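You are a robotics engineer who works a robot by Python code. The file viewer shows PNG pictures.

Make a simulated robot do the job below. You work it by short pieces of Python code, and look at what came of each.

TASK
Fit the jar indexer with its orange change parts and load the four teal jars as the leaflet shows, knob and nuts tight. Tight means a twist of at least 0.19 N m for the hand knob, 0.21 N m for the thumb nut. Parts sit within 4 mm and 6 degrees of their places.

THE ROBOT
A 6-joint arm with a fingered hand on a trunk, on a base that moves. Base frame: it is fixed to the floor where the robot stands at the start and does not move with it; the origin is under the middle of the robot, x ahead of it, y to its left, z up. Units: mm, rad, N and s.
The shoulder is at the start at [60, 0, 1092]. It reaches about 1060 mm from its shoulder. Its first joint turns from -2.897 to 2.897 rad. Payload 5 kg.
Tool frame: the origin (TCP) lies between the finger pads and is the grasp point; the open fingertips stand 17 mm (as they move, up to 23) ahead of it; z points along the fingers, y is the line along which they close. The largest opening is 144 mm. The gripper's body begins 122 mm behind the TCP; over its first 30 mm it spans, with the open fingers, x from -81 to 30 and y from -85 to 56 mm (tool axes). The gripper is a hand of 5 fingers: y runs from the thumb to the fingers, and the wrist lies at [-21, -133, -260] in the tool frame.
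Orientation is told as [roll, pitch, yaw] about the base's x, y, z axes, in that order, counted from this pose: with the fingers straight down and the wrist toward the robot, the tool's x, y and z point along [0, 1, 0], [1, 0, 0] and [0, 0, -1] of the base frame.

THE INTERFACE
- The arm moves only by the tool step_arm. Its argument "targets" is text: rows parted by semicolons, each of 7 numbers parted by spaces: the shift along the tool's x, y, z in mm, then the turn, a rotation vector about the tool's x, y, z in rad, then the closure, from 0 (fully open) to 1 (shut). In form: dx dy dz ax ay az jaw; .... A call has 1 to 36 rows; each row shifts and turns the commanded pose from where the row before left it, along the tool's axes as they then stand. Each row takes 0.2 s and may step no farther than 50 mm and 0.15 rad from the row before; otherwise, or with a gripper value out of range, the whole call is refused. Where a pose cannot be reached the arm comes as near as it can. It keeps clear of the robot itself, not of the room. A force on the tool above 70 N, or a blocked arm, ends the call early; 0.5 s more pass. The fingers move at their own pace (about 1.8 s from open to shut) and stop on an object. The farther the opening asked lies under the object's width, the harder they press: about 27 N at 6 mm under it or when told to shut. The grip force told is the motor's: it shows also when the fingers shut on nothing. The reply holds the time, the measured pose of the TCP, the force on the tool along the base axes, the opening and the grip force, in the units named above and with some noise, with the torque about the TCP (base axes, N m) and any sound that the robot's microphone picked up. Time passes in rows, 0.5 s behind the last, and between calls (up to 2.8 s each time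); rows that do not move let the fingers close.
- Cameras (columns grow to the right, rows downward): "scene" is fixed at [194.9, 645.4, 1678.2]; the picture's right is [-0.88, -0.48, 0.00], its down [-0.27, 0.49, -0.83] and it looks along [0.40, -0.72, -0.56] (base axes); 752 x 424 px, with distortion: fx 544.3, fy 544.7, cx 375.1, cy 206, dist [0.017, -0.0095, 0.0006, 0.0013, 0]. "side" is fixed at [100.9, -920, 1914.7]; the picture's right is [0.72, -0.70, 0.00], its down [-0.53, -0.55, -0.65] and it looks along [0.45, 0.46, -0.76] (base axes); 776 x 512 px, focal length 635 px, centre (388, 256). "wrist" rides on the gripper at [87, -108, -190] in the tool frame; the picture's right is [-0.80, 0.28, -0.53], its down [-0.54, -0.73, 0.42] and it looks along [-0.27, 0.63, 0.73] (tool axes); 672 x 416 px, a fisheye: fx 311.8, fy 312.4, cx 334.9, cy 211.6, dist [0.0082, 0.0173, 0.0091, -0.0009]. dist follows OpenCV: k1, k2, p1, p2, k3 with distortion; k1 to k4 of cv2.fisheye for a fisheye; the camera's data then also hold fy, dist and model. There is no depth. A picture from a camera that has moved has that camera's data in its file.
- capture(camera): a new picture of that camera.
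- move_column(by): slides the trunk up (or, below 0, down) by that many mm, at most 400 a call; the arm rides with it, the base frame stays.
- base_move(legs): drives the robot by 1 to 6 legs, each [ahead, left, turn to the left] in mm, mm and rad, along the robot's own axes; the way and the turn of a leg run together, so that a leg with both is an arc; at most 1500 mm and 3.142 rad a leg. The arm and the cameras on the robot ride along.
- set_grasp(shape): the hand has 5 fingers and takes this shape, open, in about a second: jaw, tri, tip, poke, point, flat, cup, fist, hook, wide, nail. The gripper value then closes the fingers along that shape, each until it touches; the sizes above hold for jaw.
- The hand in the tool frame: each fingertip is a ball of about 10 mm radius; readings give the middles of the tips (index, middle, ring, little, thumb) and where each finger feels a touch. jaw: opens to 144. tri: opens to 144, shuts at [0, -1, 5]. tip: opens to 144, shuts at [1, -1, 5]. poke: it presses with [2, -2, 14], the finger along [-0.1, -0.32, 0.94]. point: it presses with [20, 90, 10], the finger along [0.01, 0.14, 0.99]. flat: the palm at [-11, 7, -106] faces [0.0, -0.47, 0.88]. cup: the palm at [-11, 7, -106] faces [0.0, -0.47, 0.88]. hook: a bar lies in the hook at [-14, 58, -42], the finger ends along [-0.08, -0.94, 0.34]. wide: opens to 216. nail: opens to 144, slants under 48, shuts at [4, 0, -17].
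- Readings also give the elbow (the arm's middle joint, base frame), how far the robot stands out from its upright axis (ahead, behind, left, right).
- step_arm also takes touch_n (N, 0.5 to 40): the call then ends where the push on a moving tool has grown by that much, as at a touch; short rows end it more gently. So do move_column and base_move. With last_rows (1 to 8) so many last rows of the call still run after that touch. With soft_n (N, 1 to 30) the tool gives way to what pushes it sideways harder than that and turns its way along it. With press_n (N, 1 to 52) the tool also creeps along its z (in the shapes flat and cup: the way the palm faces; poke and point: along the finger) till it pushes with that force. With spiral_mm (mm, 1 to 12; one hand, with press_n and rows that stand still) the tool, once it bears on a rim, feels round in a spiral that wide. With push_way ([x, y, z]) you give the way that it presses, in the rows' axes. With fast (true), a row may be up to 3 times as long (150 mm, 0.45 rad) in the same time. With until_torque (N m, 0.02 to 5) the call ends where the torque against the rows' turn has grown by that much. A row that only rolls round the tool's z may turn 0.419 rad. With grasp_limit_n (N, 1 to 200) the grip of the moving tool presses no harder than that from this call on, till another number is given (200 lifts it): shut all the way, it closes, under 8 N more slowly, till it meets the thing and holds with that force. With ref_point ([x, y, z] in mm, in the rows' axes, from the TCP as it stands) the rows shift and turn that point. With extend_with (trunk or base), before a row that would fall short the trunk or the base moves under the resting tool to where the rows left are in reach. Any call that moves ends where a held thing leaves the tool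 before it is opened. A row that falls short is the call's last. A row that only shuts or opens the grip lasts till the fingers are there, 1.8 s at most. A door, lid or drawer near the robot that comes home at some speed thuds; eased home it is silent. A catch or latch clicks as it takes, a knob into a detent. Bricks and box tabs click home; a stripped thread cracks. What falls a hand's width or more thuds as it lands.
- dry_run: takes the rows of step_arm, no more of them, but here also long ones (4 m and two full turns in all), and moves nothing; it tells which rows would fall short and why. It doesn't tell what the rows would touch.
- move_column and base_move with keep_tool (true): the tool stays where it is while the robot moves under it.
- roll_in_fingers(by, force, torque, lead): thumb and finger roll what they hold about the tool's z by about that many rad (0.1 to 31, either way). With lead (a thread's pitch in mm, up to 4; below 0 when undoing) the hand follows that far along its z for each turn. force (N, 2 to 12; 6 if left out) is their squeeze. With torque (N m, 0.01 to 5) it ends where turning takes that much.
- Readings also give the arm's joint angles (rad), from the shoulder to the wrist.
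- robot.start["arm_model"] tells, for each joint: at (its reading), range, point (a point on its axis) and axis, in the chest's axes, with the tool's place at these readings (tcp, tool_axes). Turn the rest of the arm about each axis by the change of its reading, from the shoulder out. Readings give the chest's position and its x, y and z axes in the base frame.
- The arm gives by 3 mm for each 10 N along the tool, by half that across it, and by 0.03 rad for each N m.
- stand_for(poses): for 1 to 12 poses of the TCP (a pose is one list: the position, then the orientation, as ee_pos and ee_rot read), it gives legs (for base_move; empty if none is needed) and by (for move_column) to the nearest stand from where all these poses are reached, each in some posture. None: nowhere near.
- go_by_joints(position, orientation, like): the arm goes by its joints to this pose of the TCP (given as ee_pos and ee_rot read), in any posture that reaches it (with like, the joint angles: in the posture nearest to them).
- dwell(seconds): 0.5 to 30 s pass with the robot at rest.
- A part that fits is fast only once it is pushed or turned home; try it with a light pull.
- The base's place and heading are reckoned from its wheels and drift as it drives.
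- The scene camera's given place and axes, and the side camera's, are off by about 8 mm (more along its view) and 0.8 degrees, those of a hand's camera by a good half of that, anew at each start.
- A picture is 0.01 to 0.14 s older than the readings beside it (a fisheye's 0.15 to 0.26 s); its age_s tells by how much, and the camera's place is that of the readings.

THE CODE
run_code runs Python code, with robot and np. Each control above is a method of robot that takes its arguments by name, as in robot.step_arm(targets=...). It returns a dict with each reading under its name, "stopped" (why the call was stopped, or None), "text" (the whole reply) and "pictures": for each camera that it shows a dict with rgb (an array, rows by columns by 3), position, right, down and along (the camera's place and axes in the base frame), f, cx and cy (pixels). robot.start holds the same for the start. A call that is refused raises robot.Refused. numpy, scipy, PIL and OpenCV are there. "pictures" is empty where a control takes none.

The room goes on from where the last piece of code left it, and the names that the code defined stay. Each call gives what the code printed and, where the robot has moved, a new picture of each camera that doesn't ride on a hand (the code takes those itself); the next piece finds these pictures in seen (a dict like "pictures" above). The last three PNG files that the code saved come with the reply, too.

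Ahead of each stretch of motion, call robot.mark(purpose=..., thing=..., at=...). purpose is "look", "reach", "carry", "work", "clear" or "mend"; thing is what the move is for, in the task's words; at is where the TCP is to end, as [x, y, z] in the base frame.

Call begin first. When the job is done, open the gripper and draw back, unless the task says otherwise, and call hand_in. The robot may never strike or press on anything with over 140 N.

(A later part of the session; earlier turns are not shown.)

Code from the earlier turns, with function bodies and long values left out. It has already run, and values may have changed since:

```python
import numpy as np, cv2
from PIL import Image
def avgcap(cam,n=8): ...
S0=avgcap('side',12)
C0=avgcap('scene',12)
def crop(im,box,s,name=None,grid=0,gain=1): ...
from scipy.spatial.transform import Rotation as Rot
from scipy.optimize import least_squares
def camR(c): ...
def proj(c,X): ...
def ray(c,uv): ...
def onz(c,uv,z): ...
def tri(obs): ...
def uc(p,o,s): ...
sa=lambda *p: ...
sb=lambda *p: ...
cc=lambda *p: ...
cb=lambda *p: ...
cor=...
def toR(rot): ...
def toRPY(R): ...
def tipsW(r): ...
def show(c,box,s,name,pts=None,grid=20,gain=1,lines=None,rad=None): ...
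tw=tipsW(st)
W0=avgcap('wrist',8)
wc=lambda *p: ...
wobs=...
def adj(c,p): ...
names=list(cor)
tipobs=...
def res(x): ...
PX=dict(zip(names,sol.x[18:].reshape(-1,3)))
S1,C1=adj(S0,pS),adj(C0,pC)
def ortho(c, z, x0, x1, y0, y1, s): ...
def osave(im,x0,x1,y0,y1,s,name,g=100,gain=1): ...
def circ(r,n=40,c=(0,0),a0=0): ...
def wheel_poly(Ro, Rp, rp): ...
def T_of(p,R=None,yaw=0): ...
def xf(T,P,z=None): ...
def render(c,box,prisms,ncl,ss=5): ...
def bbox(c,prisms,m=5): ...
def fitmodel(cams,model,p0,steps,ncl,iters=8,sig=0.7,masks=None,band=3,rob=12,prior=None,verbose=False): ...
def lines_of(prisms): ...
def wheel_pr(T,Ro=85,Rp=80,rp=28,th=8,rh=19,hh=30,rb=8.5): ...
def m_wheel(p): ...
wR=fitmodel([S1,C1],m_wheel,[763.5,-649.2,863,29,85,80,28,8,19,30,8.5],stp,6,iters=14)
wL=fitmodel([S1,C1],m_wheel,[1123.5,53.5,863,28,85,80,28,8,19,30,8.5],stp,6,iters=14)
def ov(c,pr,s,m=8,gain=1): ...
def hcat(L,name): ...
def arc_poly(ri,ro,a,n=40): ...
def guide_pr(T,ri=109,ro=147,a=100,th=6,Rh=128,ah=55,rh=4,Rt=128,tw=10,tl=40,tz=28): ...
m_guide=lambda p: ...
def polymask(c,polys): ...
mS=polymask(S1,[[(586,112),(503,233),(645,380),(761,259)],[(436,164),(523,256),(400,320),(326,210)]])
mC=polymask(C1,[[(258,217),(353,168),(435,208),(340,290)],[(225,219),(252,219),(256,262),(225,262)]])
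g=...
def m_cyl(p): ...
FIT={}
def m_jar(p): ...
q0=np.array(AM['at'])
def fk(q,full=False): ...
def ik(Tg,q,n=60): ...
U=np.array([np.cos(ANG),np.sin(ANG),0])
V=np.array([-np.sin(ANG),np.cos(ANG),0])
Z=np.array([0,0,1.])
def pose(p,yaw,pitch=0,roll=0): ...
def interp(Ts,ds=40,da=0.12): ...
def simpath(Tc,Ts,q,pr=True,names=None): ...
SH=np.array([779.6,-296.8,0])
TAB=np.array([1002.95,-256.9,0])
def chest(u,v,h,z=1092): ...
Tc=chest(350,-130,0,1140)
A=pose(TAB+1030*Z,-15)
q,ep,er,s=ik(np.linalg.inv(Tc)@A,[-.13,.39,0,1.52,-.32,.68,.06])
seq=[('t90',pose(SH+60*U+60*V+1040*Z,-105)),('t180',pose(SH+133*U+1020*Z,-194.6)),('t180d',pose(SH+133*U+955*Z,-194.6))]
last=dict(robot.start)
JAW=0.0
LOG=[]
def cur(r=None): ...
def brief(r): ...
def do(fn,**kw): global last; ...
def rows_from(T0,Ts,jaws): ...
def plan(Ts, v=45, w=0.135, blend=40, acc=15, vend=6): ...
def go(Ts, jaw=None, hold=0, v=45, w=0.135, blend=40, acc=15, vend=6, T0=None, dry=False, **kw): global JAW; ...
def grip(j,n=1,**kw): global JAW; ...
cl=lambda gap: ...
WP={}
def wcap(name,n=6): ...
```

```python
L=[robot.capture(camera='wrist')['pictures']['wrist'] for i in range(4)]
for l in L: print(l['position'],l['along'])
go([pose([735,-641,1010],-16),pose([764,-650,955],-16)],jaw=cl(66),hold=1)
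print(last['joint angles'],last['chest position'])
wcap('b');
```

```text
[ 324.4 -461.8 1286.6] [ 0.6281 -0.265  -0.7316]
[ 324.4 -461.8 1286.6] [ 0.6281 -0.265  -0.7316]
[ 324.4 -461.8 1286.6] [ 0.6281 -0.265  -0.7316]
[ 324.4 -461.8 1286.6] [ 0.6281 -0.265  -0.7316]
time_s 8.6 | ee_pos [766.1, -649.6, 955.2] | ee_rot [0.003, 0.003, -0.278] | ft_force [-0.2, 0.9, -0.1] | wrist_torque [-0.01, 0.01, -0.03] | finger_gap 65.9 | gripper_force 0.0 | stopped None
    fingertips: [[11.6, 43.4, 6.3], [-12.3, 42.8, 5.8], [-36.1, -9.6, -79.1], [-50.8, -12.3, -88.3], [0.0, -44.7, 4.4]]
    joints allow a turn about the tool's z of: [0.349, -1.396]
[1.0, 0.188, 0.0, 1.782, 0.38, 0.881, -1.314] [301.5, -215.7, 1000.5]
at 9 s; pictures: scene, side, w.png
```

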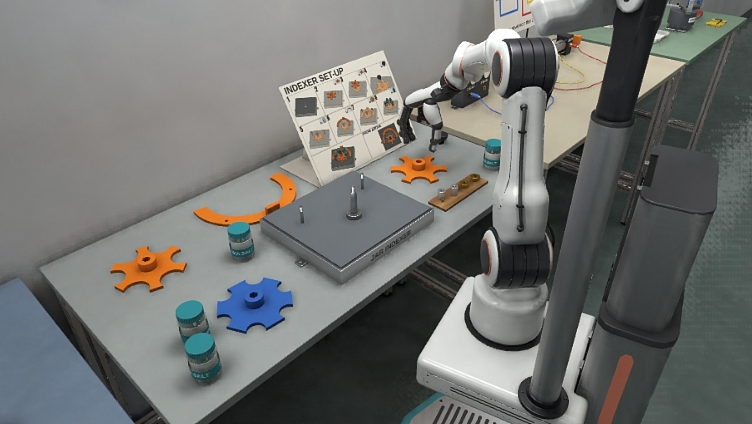

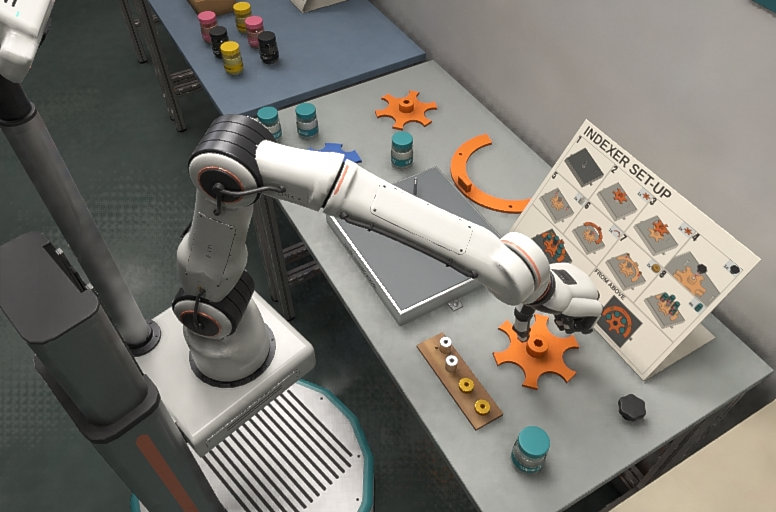

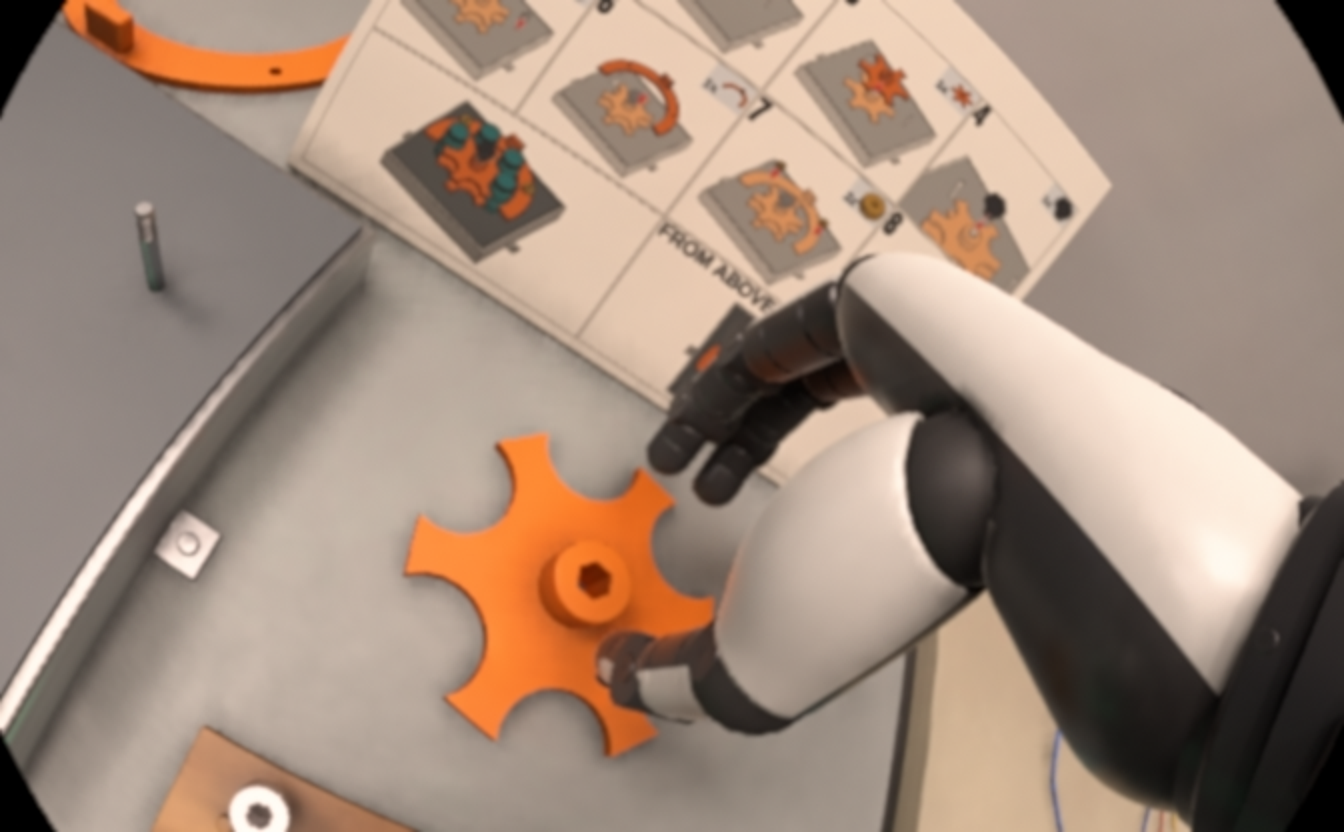

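```python
def Tcam(c): return T_of(c['position'],camR(c).T)
W0['T']=cur(robot.start); W0['tips']=np.array(robot.start['fingertips'])
for d in(W0,WP['a'],WP['b']):
    E=np.linalg.inv(d['T'])@Tcam(d); print(E[:3,3].round(1),E[:3,:3].T.round(4).tolist())
d=WP['b']; db=adj(d,np.zeros(6))
pts=np.array([PX[k] for k in names])
show(d,(0,0,672,416),2,'a.png',np.vstack([pts,xf(d['T'],d['tips'])]),lines=lines_of(m_wheel(wR)+m_guide(g)))
d=WP['a']
show(d,(100,0,540,300),3,'b.png',np.vstack([pts,xf(d['T'],d['tips'])]),lines=lines_of(m_wheel(wR)+m_guide(g)))
```

```text
[  88.9 -110.5 -190. ] [[-0.7968, 0.2833, -0.5338], [-0.5422, -0.725, 0.4247], [-0.2667, 0.6278, 0.7313]]
[  87.4 -108.7 -191. ] [[-0.796, 0.2844, -0.5343], [-0.5426, -0.7265, 0.4217], [-0.2682, 0.6255, 0.7326]]
[  88.2 -109.6 -190.2] [[-0.7953, 0.2838, -0.5356], [-0.5434, -0.7254, 0.4226], [-0.2686, 0.6272, 0.7311]]
at 9 s; pictures: a.png, b.png
```

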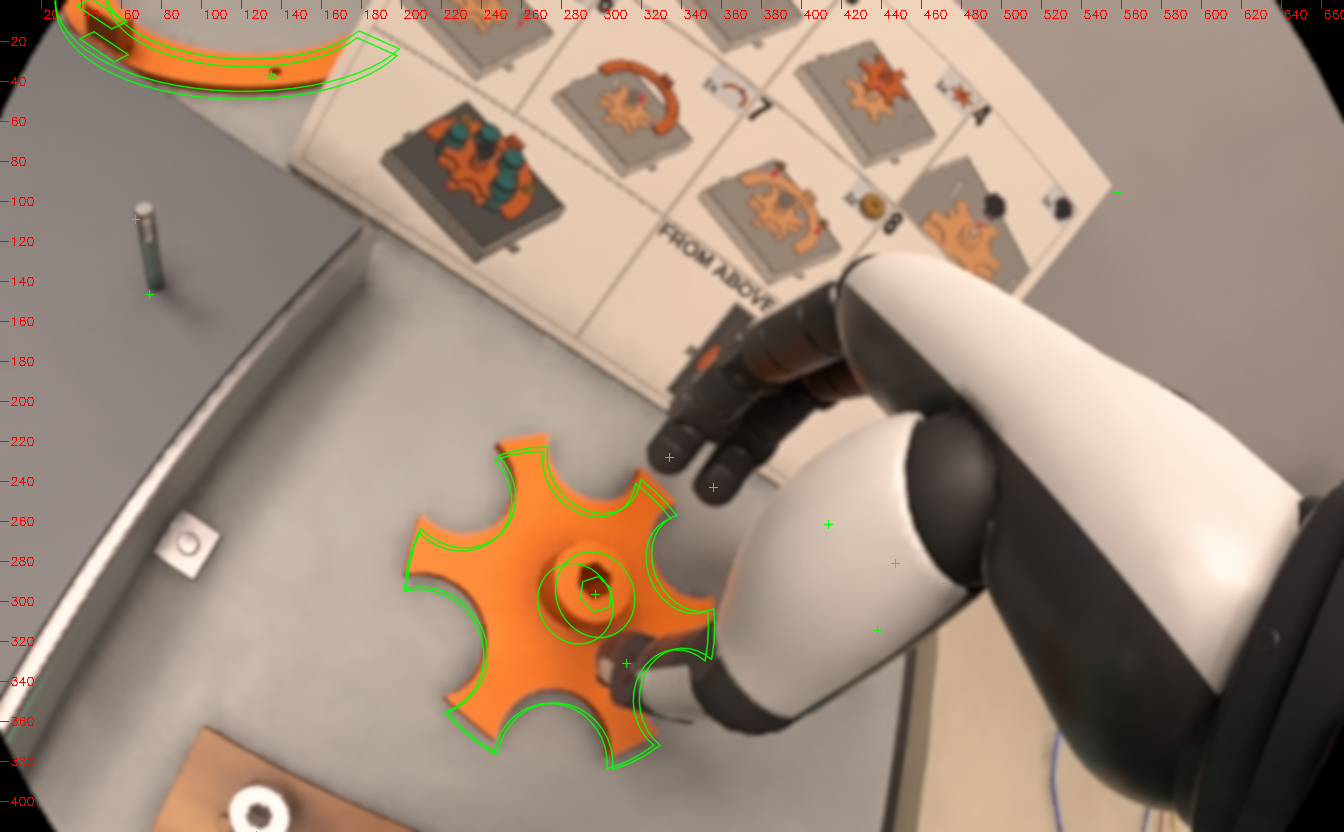

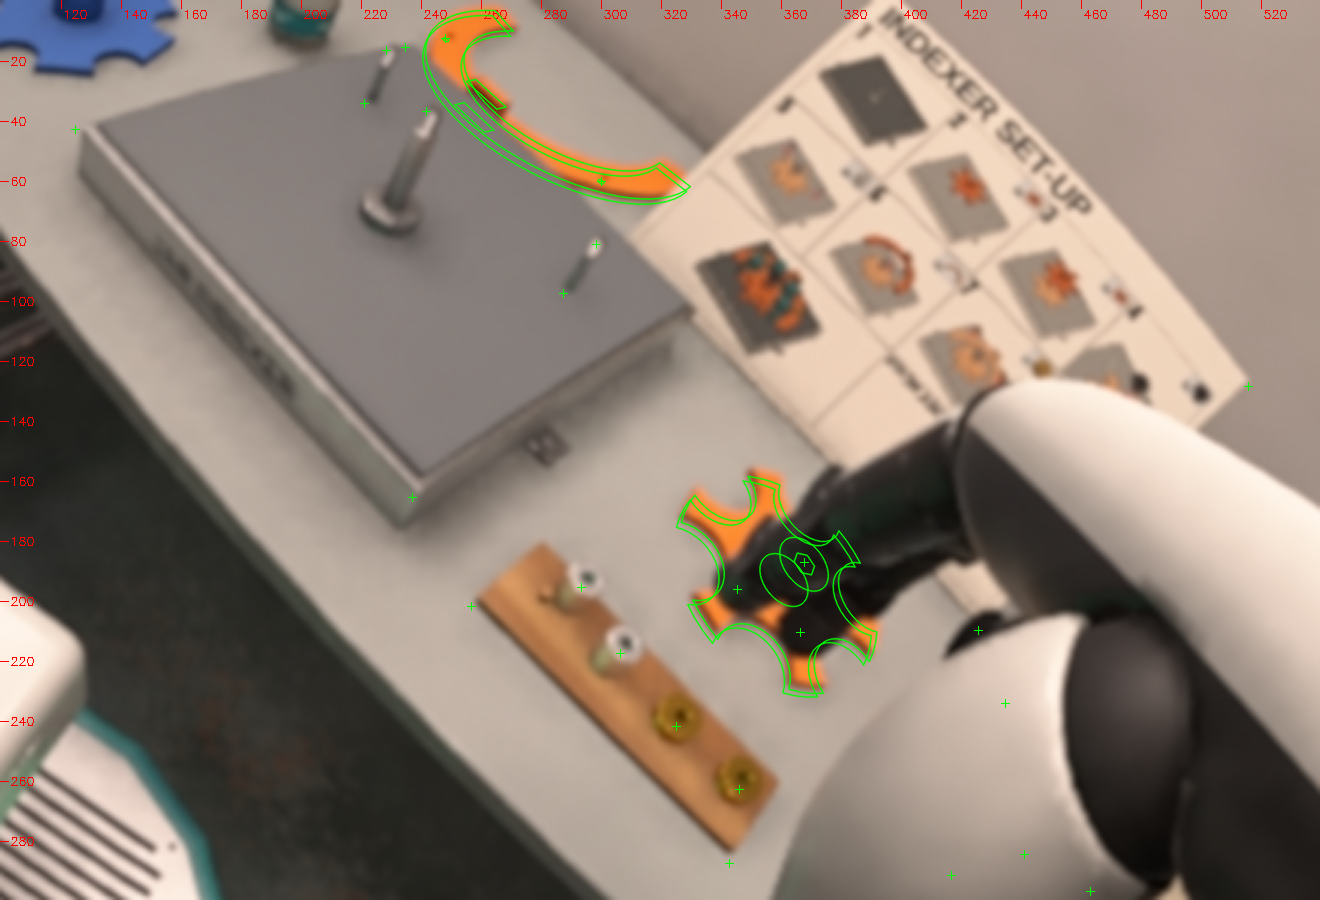

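```python
print(robot.capture(camera='wrist')['text'])
WD=(83.1,78.3,28.45,6.1,20.2,28.5,8.6)
def T6(p,T0=None):
    T0=np.eye(4) if T0 is None else T0
    return T_of(T0[:3,3]+np.array(p[:3]),Rot.from_rotvec(np.radians(p[3:6])).as_matrix()@T0[:3,:3])
def handmask(c,thr=None):
    # pixels of the hand: dark fingers near the tips, and the white palm polygon
    m=polymask(c,[[(418,135),(450,120),(672,230),(672,416),(400,416),(375,372),(343,355),(352,320),(358,290),(375,255),(412,215),(428,195)]])
    return m
def capsule_mask(c,segs):
    m=np.ones(c['rgb'].shape[:2],np.uint8)
    for a,b,r in segs: cv2.line(m,tuple(int(v) for v in a),tuple(int(v) for v in b),0,int(2*r))
    return m>0
d=WP['b']
mk=handmask(d)&capsule_mask(d,[((333,227),(420,160),16),((357,243),(420,190),16),((314,332),(360,340),21)])
Tw=T_of(wR[:3],yaw=np.radians(wR[3]))
m=lambda p:wheel_pr(T6(p,Tw),*p[6:])
p=fitmodel([d],m,[3,3,0,0,0,0,*WD],[.4,.4,.6,0,0,.3,0,0,0,0,0,0,0],6,iters=12,masks=[mk],sig=1.0,band=4); print(p.round(2))
p=fitmodel([d],m,p,[.4,.4,.6,.4,.4,.3,0,.3,.3,.4,.3,.4,.3],6,iters=12,masks=[mk],sig=1.0,band=4); print(p.round(2))
pb=p
hcat([ov(d,m(p),6)],'a.png')
a=crop(d['rgb'],(50,90,110,160),10,None,5); b=crop(d['rgb'],(310,200,380,265),10,None,5,gain=2); c=crop(d['rgb'],(110,380,160,416),10,None,5)
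hcat([a,b,c],'b.png')
d=WP['a']
a=crop(d['rgb'],(210,5,320,105),8,None,5); b=crop(d['rgb'],(270,180,365,275),8,None,5,gain=1.1)
hcat([a,b],'c.png')
```

```text
taken
[ 6.570e+00  1.020e+00 -5.100e-01  0.000e+00  0.000e+00 -5.000e-02
  8.310e+01  7.830e+01  2.845e+01  6.100e+00  2.020e+01  2.850e+01
  8.600e+00]
[ 6.580e+00  1.050e+00 -1.000e+00  6.000e-02 -3.200e-01 -1.000e-02
  8.310e+01  7.804e+01  2.837e+01  6.890e+00  2.049e+01  2.924e+01
  9.050e+00]
at 9 s; pictures: a.png, b.png, c.png
```

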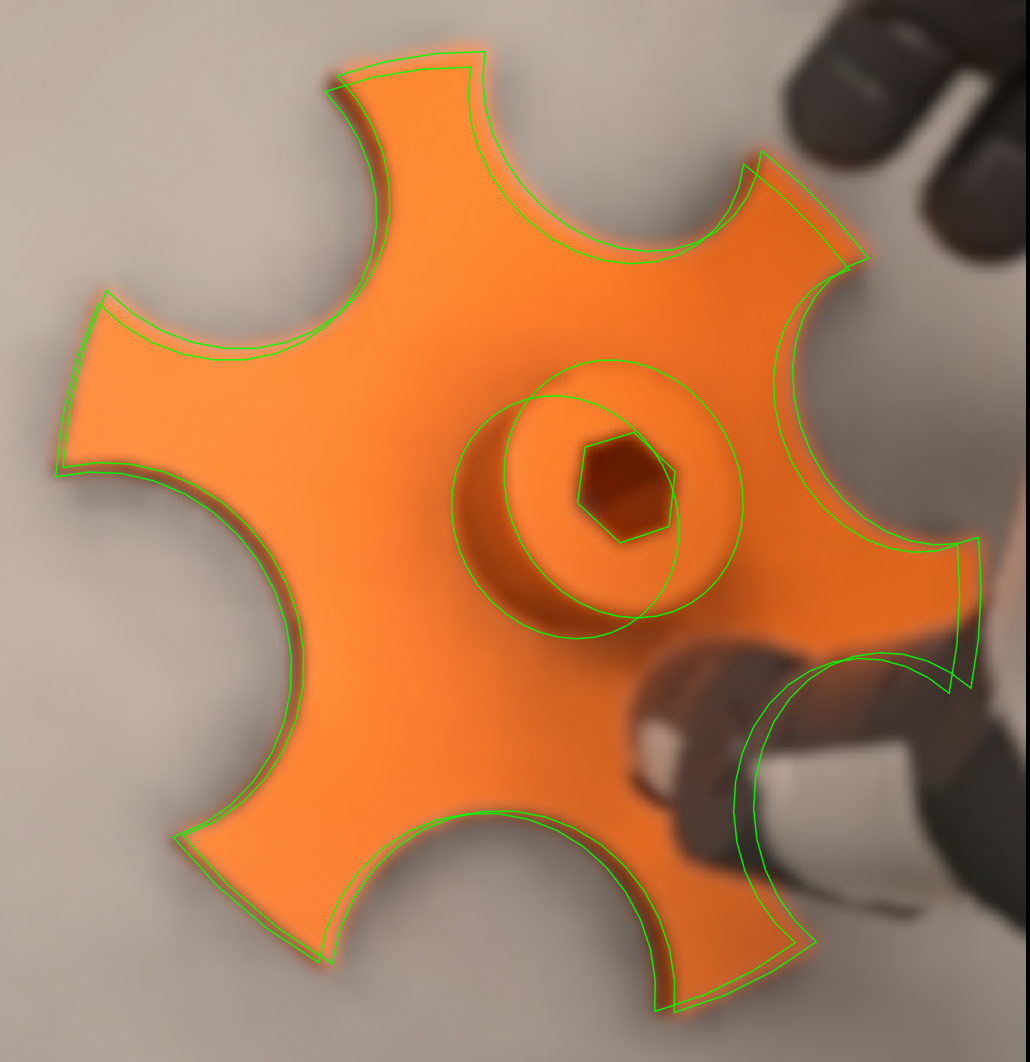

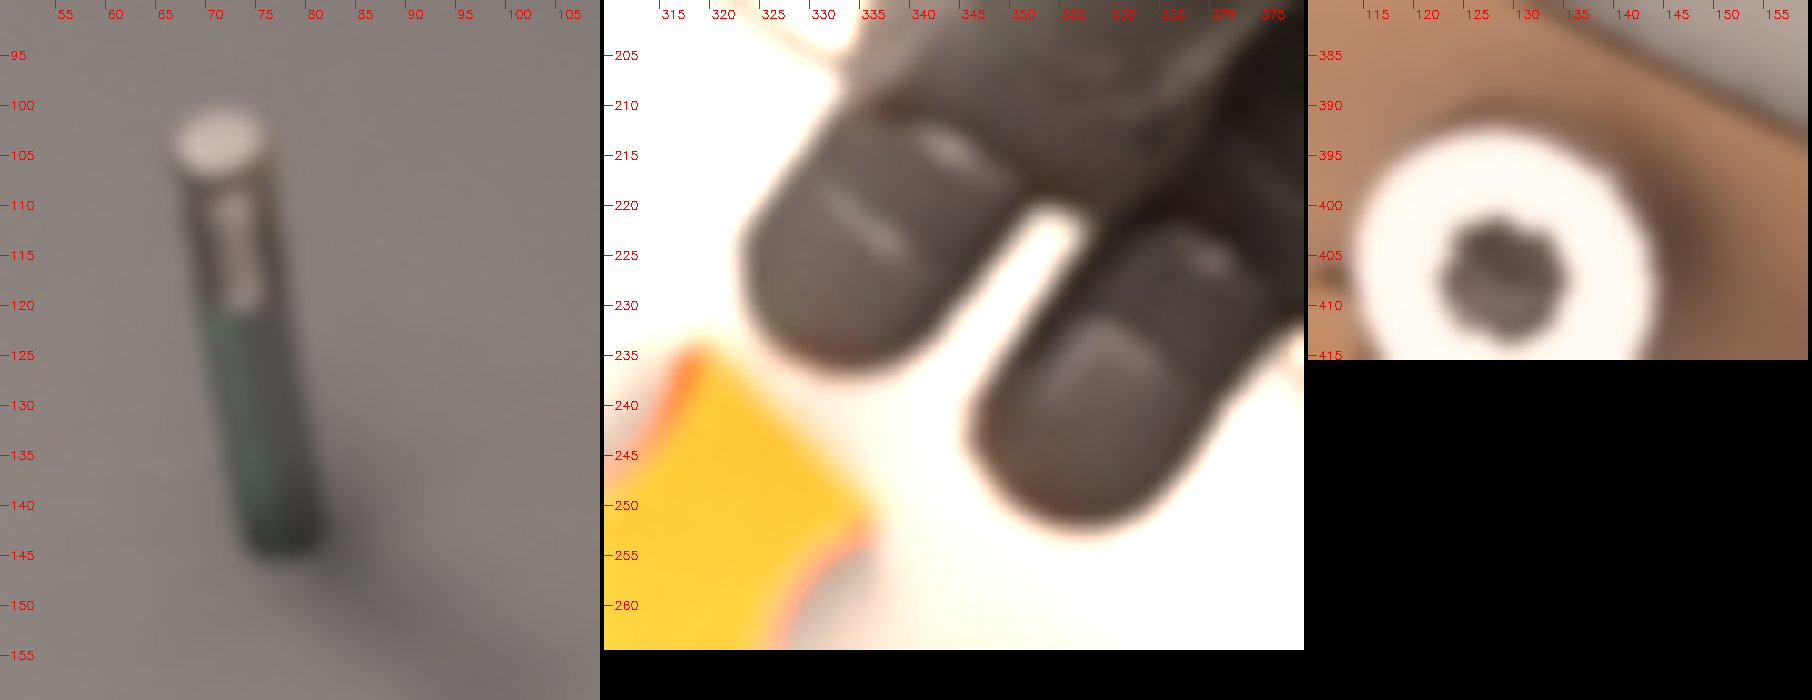

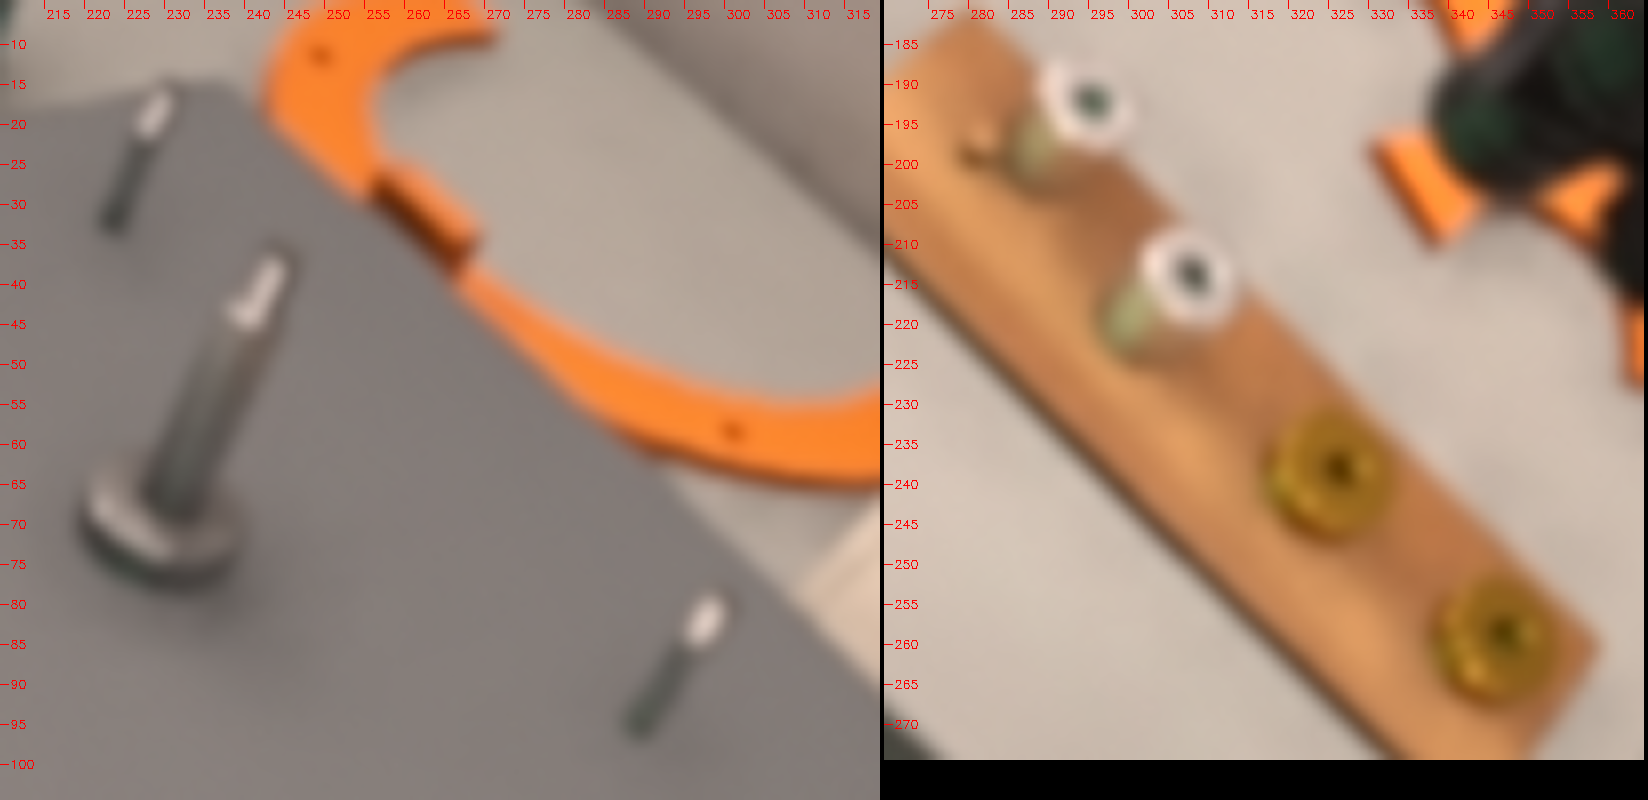

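```python
WD=(83.1,78.1,28.4,6.2,20.2,28.4,8.8); GD=(106.7,143.3,101.9,6.2,127.8,55.2,3.3,132.7,12,39,31)
OBS=[]  # picture, point, uv, sigma
CAM={'S':S0,'C':C0,'W0':W0,'a':WP['a'],'b':WP['b']}
for k in names:
    if k in('wR','wL','g1','g2','sp1','sp2','n1','n2','jR','jM','jL1','jL2'): continue
    sg=0.4 if k[:2] not in('bF','bB','br','le','kn') else 0.9
    OBS+=[('S',k,cor[k][0],sg),('C',k,cor[k][1],sg)]
for k,uv in wobs.items(): OBS.append(('W0',k,uv,0.7 if k[:2] not in('bF','le') else 1.2))
def fit1(c,model,T0,ncl,steps,mask=None,sig=0.7,band=3,rob=12,iters=10):
    # shifts along the camera's axes, turns about the base's
    Rc=camR(c).T
    mk=lambda p:T_of(T0[:3,3]+Rc@p[:3],Rot.from_rotvec(np.radians(p[3:6])).as_matrix()@T0[:3,:3])
    p=fitmodel([c],lambda p:model(mk(p)),np.zeros(6),steps,ncl,iters=iters,masks=[mask],sig=sig,band=band,rob=rob); return mk(p)
wheel=lambda T:wheel_pr(T,*WD); guide=lambda T:guide_pr(T,*GD)
WK=np.c_[circ(70,6),np.full(6,6.2)]
GK=np.array([[127.8*np.cos(a),127.8*np.sin(a),6.2] for a in np.radians([-55.2,55.2,0,-90])])
RIG={'wR':(WK,wR[:4].copy()),'wL':(WK,wL[:4].copy()),'G':(GK,g[:4].copy())}
def add_rigid(pic,c,name,T,sg):
    for i,uv in enumerate(proj(c,xf(T,RIG[name][0]))): OBS.append((pic,(name,i),uv,sg))
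for pic,c,mm in(('S',S1,mS),('C',C1,mC)):
    for n_,mod,mk_ in(('wR',wheel,None),('wL',wheel,None),('G',guide,mm)):
        p=RIG[n_][1]; T=fit1(c,mod,T_of(p[:3],yaw=np.radians(p[3])),6,[.5,.5,0,0,0,.3],mk_); add_rigid(pic,c,n_,T,0.4)
    for k in('sp1','sp2','n1','n2'):
        f=FIT[k]; T=fit1(c,lambda T:[(T,circ(f[4]),f[2]-f[3],0,1,2),(T,circ(f[5],16),0,0,None,3)],T_of([f[0],f[1],f[3]]),4,[.4,.4,0,0,0,0],rob=20); OBS.append((pic,k,proj(c,T[:3,3])[0],0.3))
    for k in('jR','jM','jL1','jL2'):
        f=FIT[k]; T=fit1(c,lambda T:[(T,circ(27),-79,-13.5,1,1),(T,circ(24.6),-13.5,0,2,3)],T_of([f[0],f[1],f[3]]),4,[.4,.4,0,0,0,0],rob=15); OBS.append((pic,k,proj(c,T[:3,3])[0],0.3))
T=fit1(WP['b'],wheel,T6(pb,Tw),6,[.4,.4,.6,.4,.4,.3],mk,sig=1.0,band=4); add_rigid('b',WP['b'],'wR',T,0.35)
for k,uv,sg in[('studR',(71.4,103.7),.5),('studRb',(77.6,142.3),.7),('sp1',(129,407.5),.5),(('G',1),(137.2,35.2),.6),('leafTR',(555.7,91.7),1.2)]: OBS.append(('b',k,np.array(uv),sg))
for k,uv in{'shaft':(243.6,37),'studL':(229.6,16.3),'studLb':(223.4,32.6),'studR':(298.3,80.3),'studRb':(289.2,95.2),('G',0):(249.5,11.3),('G',1):(301,58.4),'sp1':(295.4,192),'sp2':(307.9,213.6),'n1':(326.2,238),'n2':(347,258.6)}.items(): OBS.append(('a',k,np.array(uv),.45))
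OBS.append(('a','leafTR',np.array([515.2,126.7]),1.2))
OBS=[(a,{'g1':('G',0),'g2':('G',1)}.get(k,k) if isinstance(k,str) else k,uv,s) for a,k,uv,s in OBS]
TIPO=[(WP['b']['tips'][0],np.array([334.0,226.3])),(WP['b']['tips'][1],np.array([357.3,241.6]))]
ESAMP=[np.linalg.inv(d['T'])@Tcam(d) for d in(W0,WP['a'],WP['b'])]
def Enom():
    R=Rot.from_matrix([E[:3,:3] for E in ESAMP]).mean().as_matrix(); p=np.clip(np.mean([E[:3,3] for E in ESAMP],0),np.array([87,-108,-190])-.5,np.array([87,-108,-190])+.5); return T_of(p,R)
def setT(c,T):
    d=dict(c); d['position']=T[:3,3].copy(); d['right'],d['down'],d['along']=T[:3,:3].T; return d
def D6(p): return T_of(p[:3],Rot.from_rotvec(p[3:6]).as_matrix())
FREE=[k for k in names if k not in('wR','wL','g1','g2')]
LEV=[['studL','studR'],['studLb','studRb'],['sp1','sp2'],['n1','n2'],['jR','jM','jL1','jL2'],['bFL','bFR','bBL'],['brd1','brd2'],['leafTL','leafTR']]
VERT=[('studL','studLb'),('studR','studRb')]
BA={'x':None}
def runBA(sp=0.25,sr=0.0007):
    global S2,C2,DW,PT,RG
    pics=[k for k in CAM if k not in('S','C')]; nF=len(FREE); rn=list(RIG)
    def unpack(x):
        O=T_of([x[18],x[19],0],yaw=x[20]); Dw=D6(x[12:18]); o=21+3*nF+4*len(rn)
        cs={'S':setT(S0,O@Tcam(adj(S0,x[0:6]))),'C':setT(C0,O@Tcam(adj(C0,x[6:12])))}
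        for i,k in enumerate(pics):
            T=Tcam(adj(CAM[k],x[o+6*i:o+6*i+6]))@Dw; cs[k]=setT(CAM[k],O@T if k=='W0' else T)
        X=dict(zip(FREE,x[21:21+3*nF].reshape(-1,3))); Rg=dict(zip(rn,x[21+3*nF:o].reshape(-1,4)))
        for n_ in rn:
            for i,q in enumerate(xf(T_of(Rg[n_][:3],yaw=np.radians(Rg[n_][3])),RIG[n_][0])): X[(n_,i)]=q
        return cs,X,Rg,O,Dw,x[o:].reshape(-1,6)
    by={k:[o for o in OBS if o[0]==k] for k in CAM}; En=Enom()
    def res(x):
        cs,X,Rg,O,Dw,pp=unpack(x); r=[]
        for k,L in by.items():
            if L: r+=list(((proj(cs[k],[X[o[1]] for o in L])-np.array([o[2] for o in L]))/np.array([o[3] for o in L])[:,None]).ravel())
        for L in LEV: z=np.array([X[k][2] for k in L]); r+=list((z-z.mean())/0.2)
        z=np.array([Rg[k][2] for k in('wR','wL','G')]); r+=list((z-z.mean())/0.2)
        for a,b in VERT: r+=list((X[a][:2]-X[b][:2])/0.1)
        ct=setT(W0,En@Dw)
        for p,uv in TIPO: r+=list((proj(ct,p)[0]-uv)/1.2)
        for ci,ti,uv,sg in tipobs[:3]: r+=list((proj(cs['SC'[ci]],xf(O,tw[ti]))[0]-uv)/sg/1.5)
        for i,(a,b) in enumerate([(6,.009),(6,.009),(2.5,.005)]): r+=list(x[6*i:6*i+3]/a)+list(x[6*i+3:6*i+6]/b)
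        r+=[x[18]/6,x[19]/6,x[20]/.008]+list((pp/np.array([sp]*3+[sr]*3)).ravel())
        return np.array(r)
    x0=np.r_[np.zeros(21),np.array([PX[k] for k in FREE]).ravel(),np.array([RIG[k][1] for k in rn]).ravel(),np.zeros(6*len(pics))]
    s=least_squares(res,x0,x_scale='jac',loss='soft_l1',max_nfev=60); cs,PT,RG,O,DW,pp=unpack(s.x); S2,C2=cs['S'],cs['C']; BA['cs']=cs
    sd=np.sqrt(np.diag(np.linalg.inv(s.jac.T@s.jac)))
    np.set_printoptions(suppress=True,linewidth=170)
    print('cost',round(s.cost,1),'n',len(s.fun),'wrist',s.x[12:18].round(4),'sd',sd[12:18].round(4),'odo',s.x[18:21].round(4))
    for i,k in enumerate(FREE):
        if k[:2] not in('bF','bB','br','le'): print(k,PT[k].round(1),sd[21+3*i:24+3*i].round(1),end='; ')
    print({k:v.round(2) for k,v in RG.items()})
    bad=[(o[0],o[1],(proj(cs[o[0]],PT[o[1]])[0]-o[2]).round(1)) for o in OBS if np.abs(proj(cs[o[0]],PT[o[1]])[0]-o[2]).max()>2.5*o[3]]; print('bad',bad)
    print('tips',[(proj(setT(W0,En@DW),p)[0]-uv).round(1) for p,uv in TIPO]); print('pp',dict(zip(pics,pp.round(4).tolist())))
runBA()
toolT=lambda d:Tcam(d)@np.linalg.inv(Enom())
print(toolT(WP['b'])[:3,3],toRPY(toolT(WP['b'])[:3,:3]))
```

```text
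cost 31.4 n 303 wrist [ 0.0795  1.3707 -0.6655 -0.0017 -0.005  -0.0031] sd [0.8802 0.8275 1.9987 0.0016 0.0018 0.0023] odo [ 3.0222 -2.4574  0.0028]
shaft [ 782.9 -296.2  990.1] [1.9 1.6 1.8]; studL [ 879.9 -214.   951.5] [2.  1.6 1.6]; studR [ 827.7 -417.4  951.5] [1.5 1.3 1.6]; studLb [ 879.9 -214.   905.6] [2.  1.6 1.7]; studRb [ 827.7 -417.4  905.6] [1.5 1.3 1.7]; wB [831.8  32.9 890.7] [2.6 1.9 1.8]; sp1 [ 643.3 -526.1  893.4] [1.3 1.1 1.6]; sp2 [ 622.  -560.9  893.3] [1.4 1.2 1.6]; n1 [ 609.3 -609.4  882.2] [1.2 1.2 1.6]; n2 [ 596.7 -657.8  882.1] [1.2 1.2 1.7]; jR [ 582.6 -769.6  940.5] [1.2 1.2 1.6]; jM [966.5 -86.3 940.5] [2.4 1.8 1.6]; jL1 [795.9 216.  940.5] [3.  2.1 1.6]; jL2 [873.7 162.2 940.5] [2.9 2.  1.6]; knob [ 781.6 -842.6  889.4] [2.7 1.9 3.6]; {'wR': array([ 768.55, -648.33,  861.35,   29.39]), 'wL': array([1125.45,   56.2 ,  861.39,   29.06]), 'G': array([1134.37, -289.55,  861.43,  164.72])}
bad [('C', 'sp2', array([2.2, 0.1])), ('a', 'studR', array([ 1.3, -1.1]))]
tips [array([0.4, 0.1]), array([-0.6, -0. ])]
pp {'W0': [-0.012, -0.0146, -0.0094, -0.0001, 0.0001, -0.0], 'a': [-0.0103, 0.0403, 0.0595, 0.0002, -0.0001, 0.0001], 'b': [0.0056, -0.0362, -0.0411, -0.0001, 0.0001, 0.0]}
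[ 765.25672292 -648.83411883  955.14961867] [ 0.00179576  0.0026249  -0.27779876]
at 9 s; pictures: none, as the robot has not moved
```

```python
TC=[toolT(WP['b'])]
def do(fn,quiet=False,**kw):
    global last
    r=getattr(robot,fn)(**kw); LOG.append((fn,kw,r['text']))
    if 'ee_pos' in r:
        last=r; c=robot.capture(camera='wrist')['pictures']['wrist']
        ESAMP.append(np.linalg.inv(T_of(r['ee_pos'],toR(r['ee_rot'])))@Tcam(c)); TC[0]=toolT(c)
    if not quiet: brief(r); print('    pose',TC[0][:3,3].round(1),np.degrees(toRPY(TC[0][:3,:3])).round(2))
    return r
def cur(r=None): return TC[0].copy() if r is None else T_of(r['ee_pos'],toR(r['ee_rot']))
def wcap(name,n=6):
    d=avgcap('wrist',n); d['T']=toolT(d); d['tips']=np.array(last['fingertips']); WP[name]=d; Image.fromarray(np.clip(d['rgb'],0,255).astype(np.uint8)).resize((1344,832),Image.BICUBIC).save('w.png'); return d
cw=lambda d:setT(d,Tcam(d)@DW)
go([pose([768.5,-648.3,915],-16),pose([768.5,-648.3,886.5],-16)],v=25,acc=10,vend=4,blend=15,hold=1)
grip(cl(28),2)
wcap('c');
```

```text
time_s 10.0 | ee_pos [767.2, -648.7, 886.9] | ee_rot [-0.002, 0.0, -0.278] | ft_force [-0.4, -0.1, 0.4] | wrist_torque [0.03, 0.03, 0.01] | finger_gap 65.9 | gripper_force 0.0 | stopped None
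    fingertips: [[11.6, 43.4, 6.3], [-12.3, 42.8, 5.8], [-36.1, -9.6, -79.1], [-50.8, -12.3, -88.3], [0.0, -44.7, 4.4]]
    joints allow a turn about the tool's z of: [0.349, -1.571]
    pose [ 766.1 -649.   886. ] [ -0.08   0.07 -15.86]
time_s 11.7 | ee_pos [767.2, -648.7, 887.3] | ee_rot [-0.002, 0.0, -0.278] | ft_force [0.0, -0.7, -0.7] | wrist_torque [0.01, 0.02, -0.03] | finger_gap 25.0 | gripper_force 0.0 | stopped None
    mean force: [0.09, -0.11, -0.02]
    fingertips: [[12.5, 22.7, 5.9], [-12.8, 24.6, 5.1], [-35.2, -10.4, -79.1], [-52.5, -12.6, -88.8], [0.1, -24.3, 4.8]]
    joints allow a turn about the tool's z of: [0.349, -1.571]
    pose [ 766.1 -649.1  886.6] [ -0.12   0.03 -15.88]
at 12 s; pictures: scene, side, w.png
```

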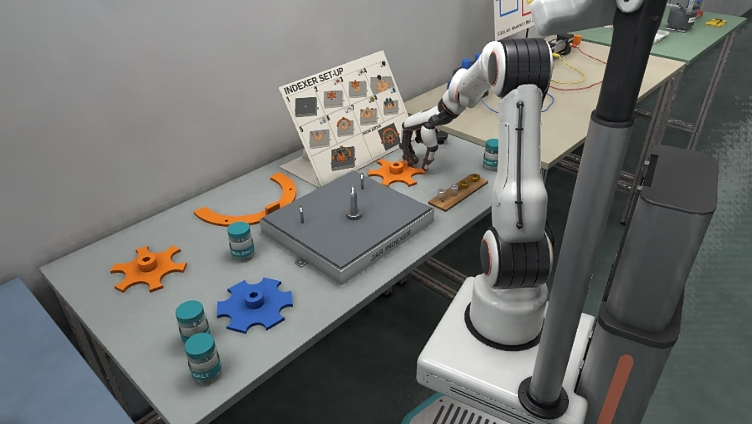

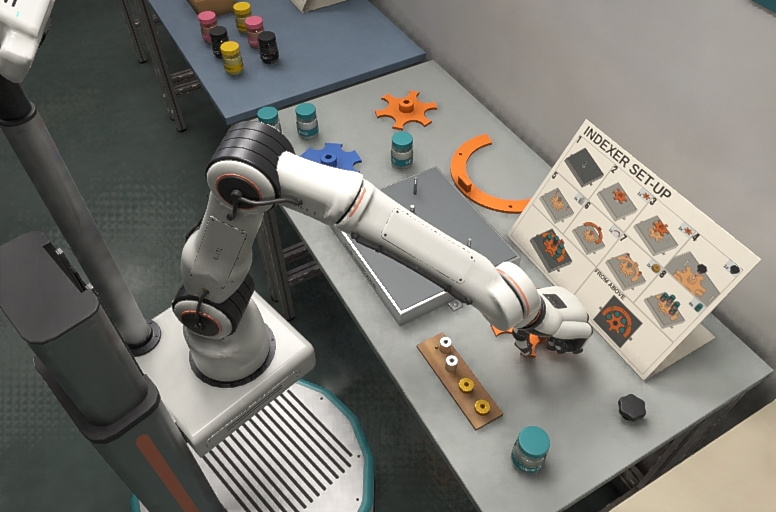

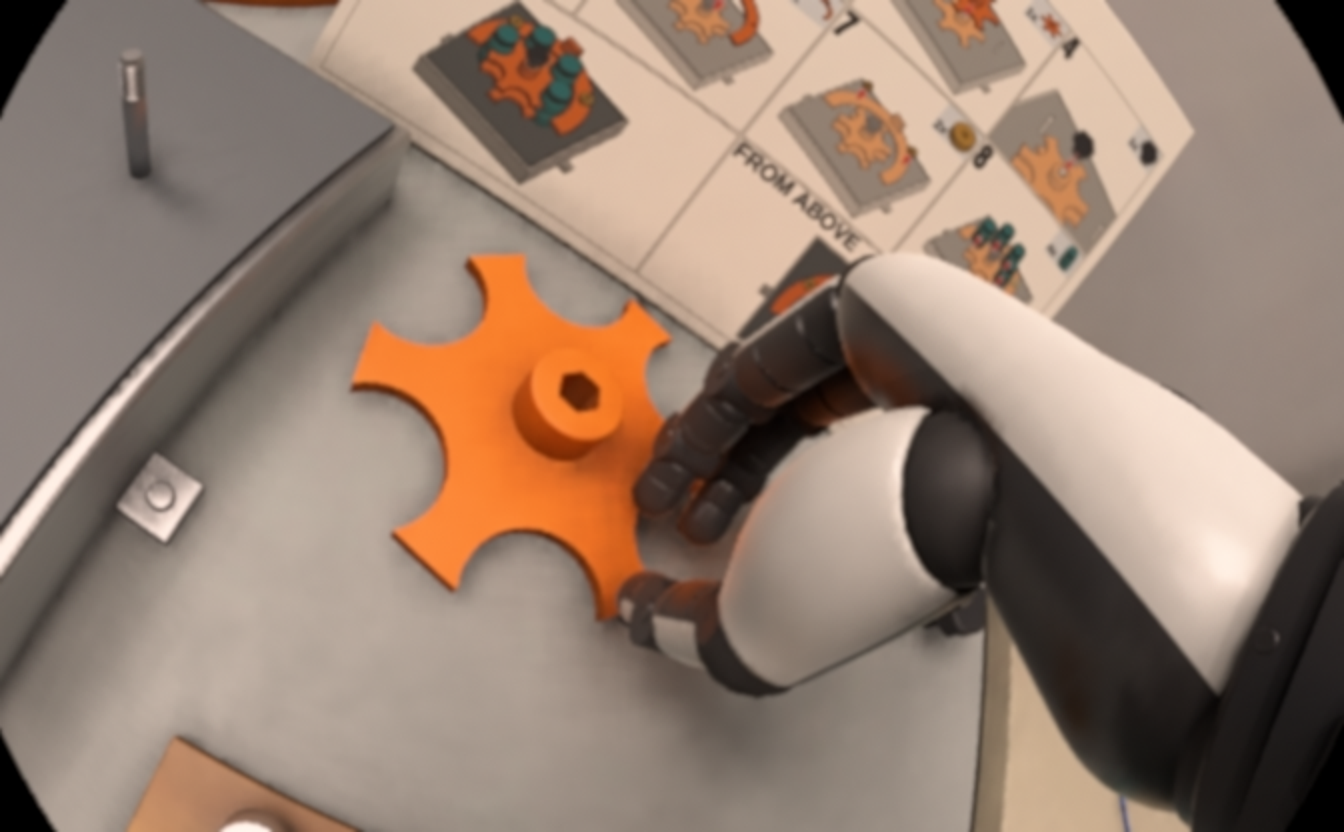

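```python
for l in LOG[-2:]: print(l[2]); print()
d=cw(WP['c'])
p0=onz(d,[[289.5,196]],889.8)[0]; print(p0)
mk=handmask(d)&capsule_mask(d,[((330,243),(345,212),17),((345,212),(420,160),19),((353,258),(420,190),16),((320,303),(360,330),21)])
T=fit1(d,wheel,T_of([p0[0],p0[1],861.4],yaw=np.radians(29.4)),6,[.4,.4,.6,.4,.4,.3],mk,sig=1.0,band=4,iters=15)
print(T[:3,3],np.degrees(Rot.from_matrix(T[:3,:3]).as_euler('xyz')), 'in tool',xf(np.linalg.inv(cur()),T[:3,3]))
TwR=T
Cn=dict(C2); Cn['rgb']=avgcap('scene')['rgb']
hcat([ov(d,wheel(T),4),ov(Cn,wheel(T),8,m=25)],'a.png')
print(list(last['pictures']))
```

```text
time_s: 10.0
ee_pos: [767.2, -648.7, 886.9]
ee_rot: [-0.002, 0.0, -0.278]
ft_force: [-0.4, -0.1, 0.4]
wrist_torque: [0.03, 0.03, 0.01]
finger_gap: 65.9
gripper_force: 0.0
shape: tri
fingertips: [[11.6, 43.4, 6.3], [-12.3, 42.8, 5.8], [-36.1, -9.6, -79.1], [-50.8, -12.3, -88.3], [0.0, -44.7, 4.4]]
joint angles: [0.995, 0.258, 0.0, 1.869, 0.546, 0.728, -1.426]
elbow: [430.9, -326.6, 1334.0]
joints allow a turn about the tool's z of: [0.349, -1.571]
trunk travel left (down, up): [-409.0, 181.0]
robot x, y, heading: [303.5, -217.6, 0.004]
stands out: [553.0, 319.0, 319.0, 529.0]
chest position: [301.6, -215.8, 1000.5]
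chest axes: [[1.0, 0.0042, -0.0005], [-0.0042, 1.0, 0.0008], [0.0005, -0.0008, 1.0]]

time_s: 11.7
ee_pos: [767.2, -648.7, 887.3]
ee_rot: [-0.002, 0.0, -0.278]
ft_force: [0.0, -0.7, -0.7]
mean force: [0.09, -0.11, -0.02]
wrist_torque: [0.01, 0.02, -0.03]
finger_gap: 25.0
gripper_force: 0.0
shape: tri
fingertips: [[12.5, 22.7, 5.9], [-12.8, 24.6, 5.1], [-35.2, -10.4, -79.1], [-52.5, -12.6, -88.8], [0.1, -24.3, 4.8]]
joint angles: [0.995, 0.258, 0.0, 1.869, 0.545, 0.728, -1.424]
elbow: [432.9, -322.8, 1330.6]
joints allow a turn about the tool's z of: [0.349, -1.571]
trunk travel left (down, up): [-409.0, 181.0]
robot x, y, heading: [303.5, -217.6, 0.004]
stands out: [541.0, 319.0, 319.0, 529.0]
chest position: [301.6, -215.8, 1000.5]
chest axes: [[1.0, 0.0042, -0.0005], [-0.0042, 1.0, 0.0008], [0.0005, -0.0008, 1.0]]

[ 816.41498802 -602.5002843   889.8       ]
[ 817.32102315 -602.55556175  860.81747072] [ 0.00185365 -0.03530668 32.0576955 ] in tool [[58.84819858 36.54818128 25.6415482 ]]
[]
at 12 s; pictures: a.png
```

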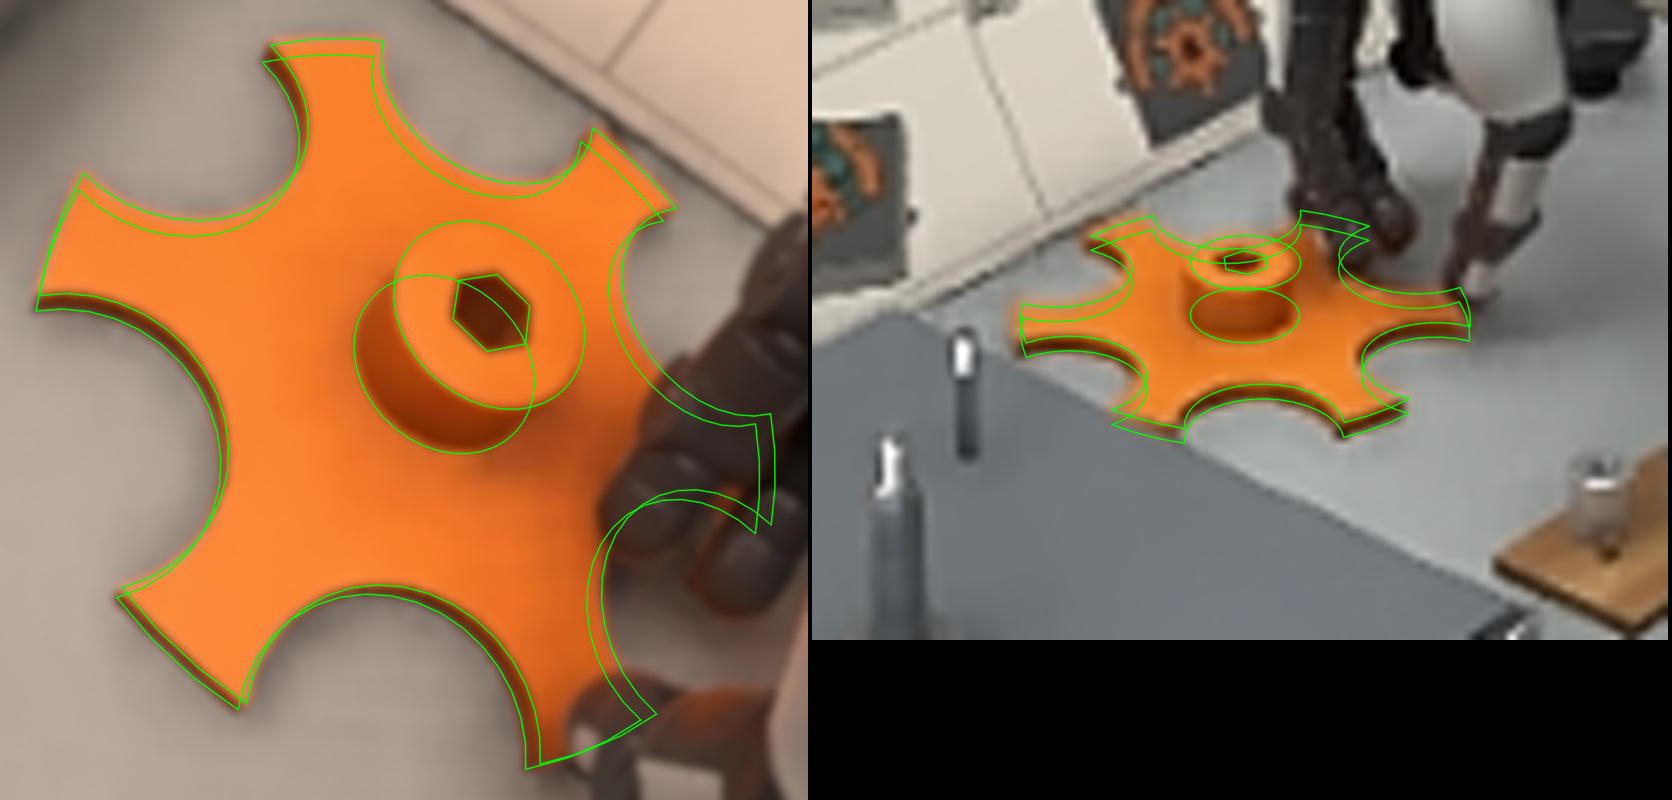

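```python
robot.mark(purpose='mend',thing='first orange star wheel',at=[817,-602.5,886.5])
go([pose([768,-647,928],-16),pose([816.5,-602.5,932],-16),pose([816.5,-602.5,886.5],-16)],jaw=[cl(50),cl(66),cl(66)],v=25,acc=10,vend=4,blend=20,hold=1)
d=cw(wcap('d'))
def fmask(d,r=15):
    t=proj(d,xf(d['T'],d['tips'])); k=proj(d,xf(d['T'],d['tips'][0]+[0,14,-30]))[0]
    return handmask(d)&capsule_mask(d,[(t[0],k,r+2),(k,(420,160),r+4),(t[1],(420,190),r+1),(t[4],(360,335),r+7)])
T=fit1(d,wheel,TwR,6,[.4,.4,.6,.4,.4,.3],fmask(d),sig=1.0,band=4,iters=15)
print(T[:3,3],np.degrees(Rot.from_matrix(T[:3,:3]).as_euler('xyz')), 'in tool',xf(np.linalg.inv(cur()),T[:3,3]))
hcat([ov(d,wheel(T),4)],'a.png')
```

```text
time_s 13.7 | ee_pos [819.7, -603.0, 888.5] | ee_rot [0.001, -0.001, -0.286] | ft_force [0.2, 0.6, -0.9] | wrist_torque [0.02, -0.04, 0.01] | finger_gap 63.1 | gripper_force 0.1 | stopped None
    fingertips: [[11.8, 41.4, 6.7], [-12.0, 43.0, 5.4], [-35.2, -10.4, -79.1], [-51.1, -12.1, -87.8], [0.1, -43.7, 4.1]]
    joints allow a turn about the tool's z of: [0.175, -1.571]
    pose [ 817.  -602.   888.3] [  0.14  -0.12 -16.43]
[ 817.0070091  -600.55167642  859.59975047] [-0.12412125 -0.08640297 32.06198667] in tool [[ 1.29903428 -0.48500829 28.7325097 ]]
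at 14 s; pictures: scene, side, w.png, a.png
```

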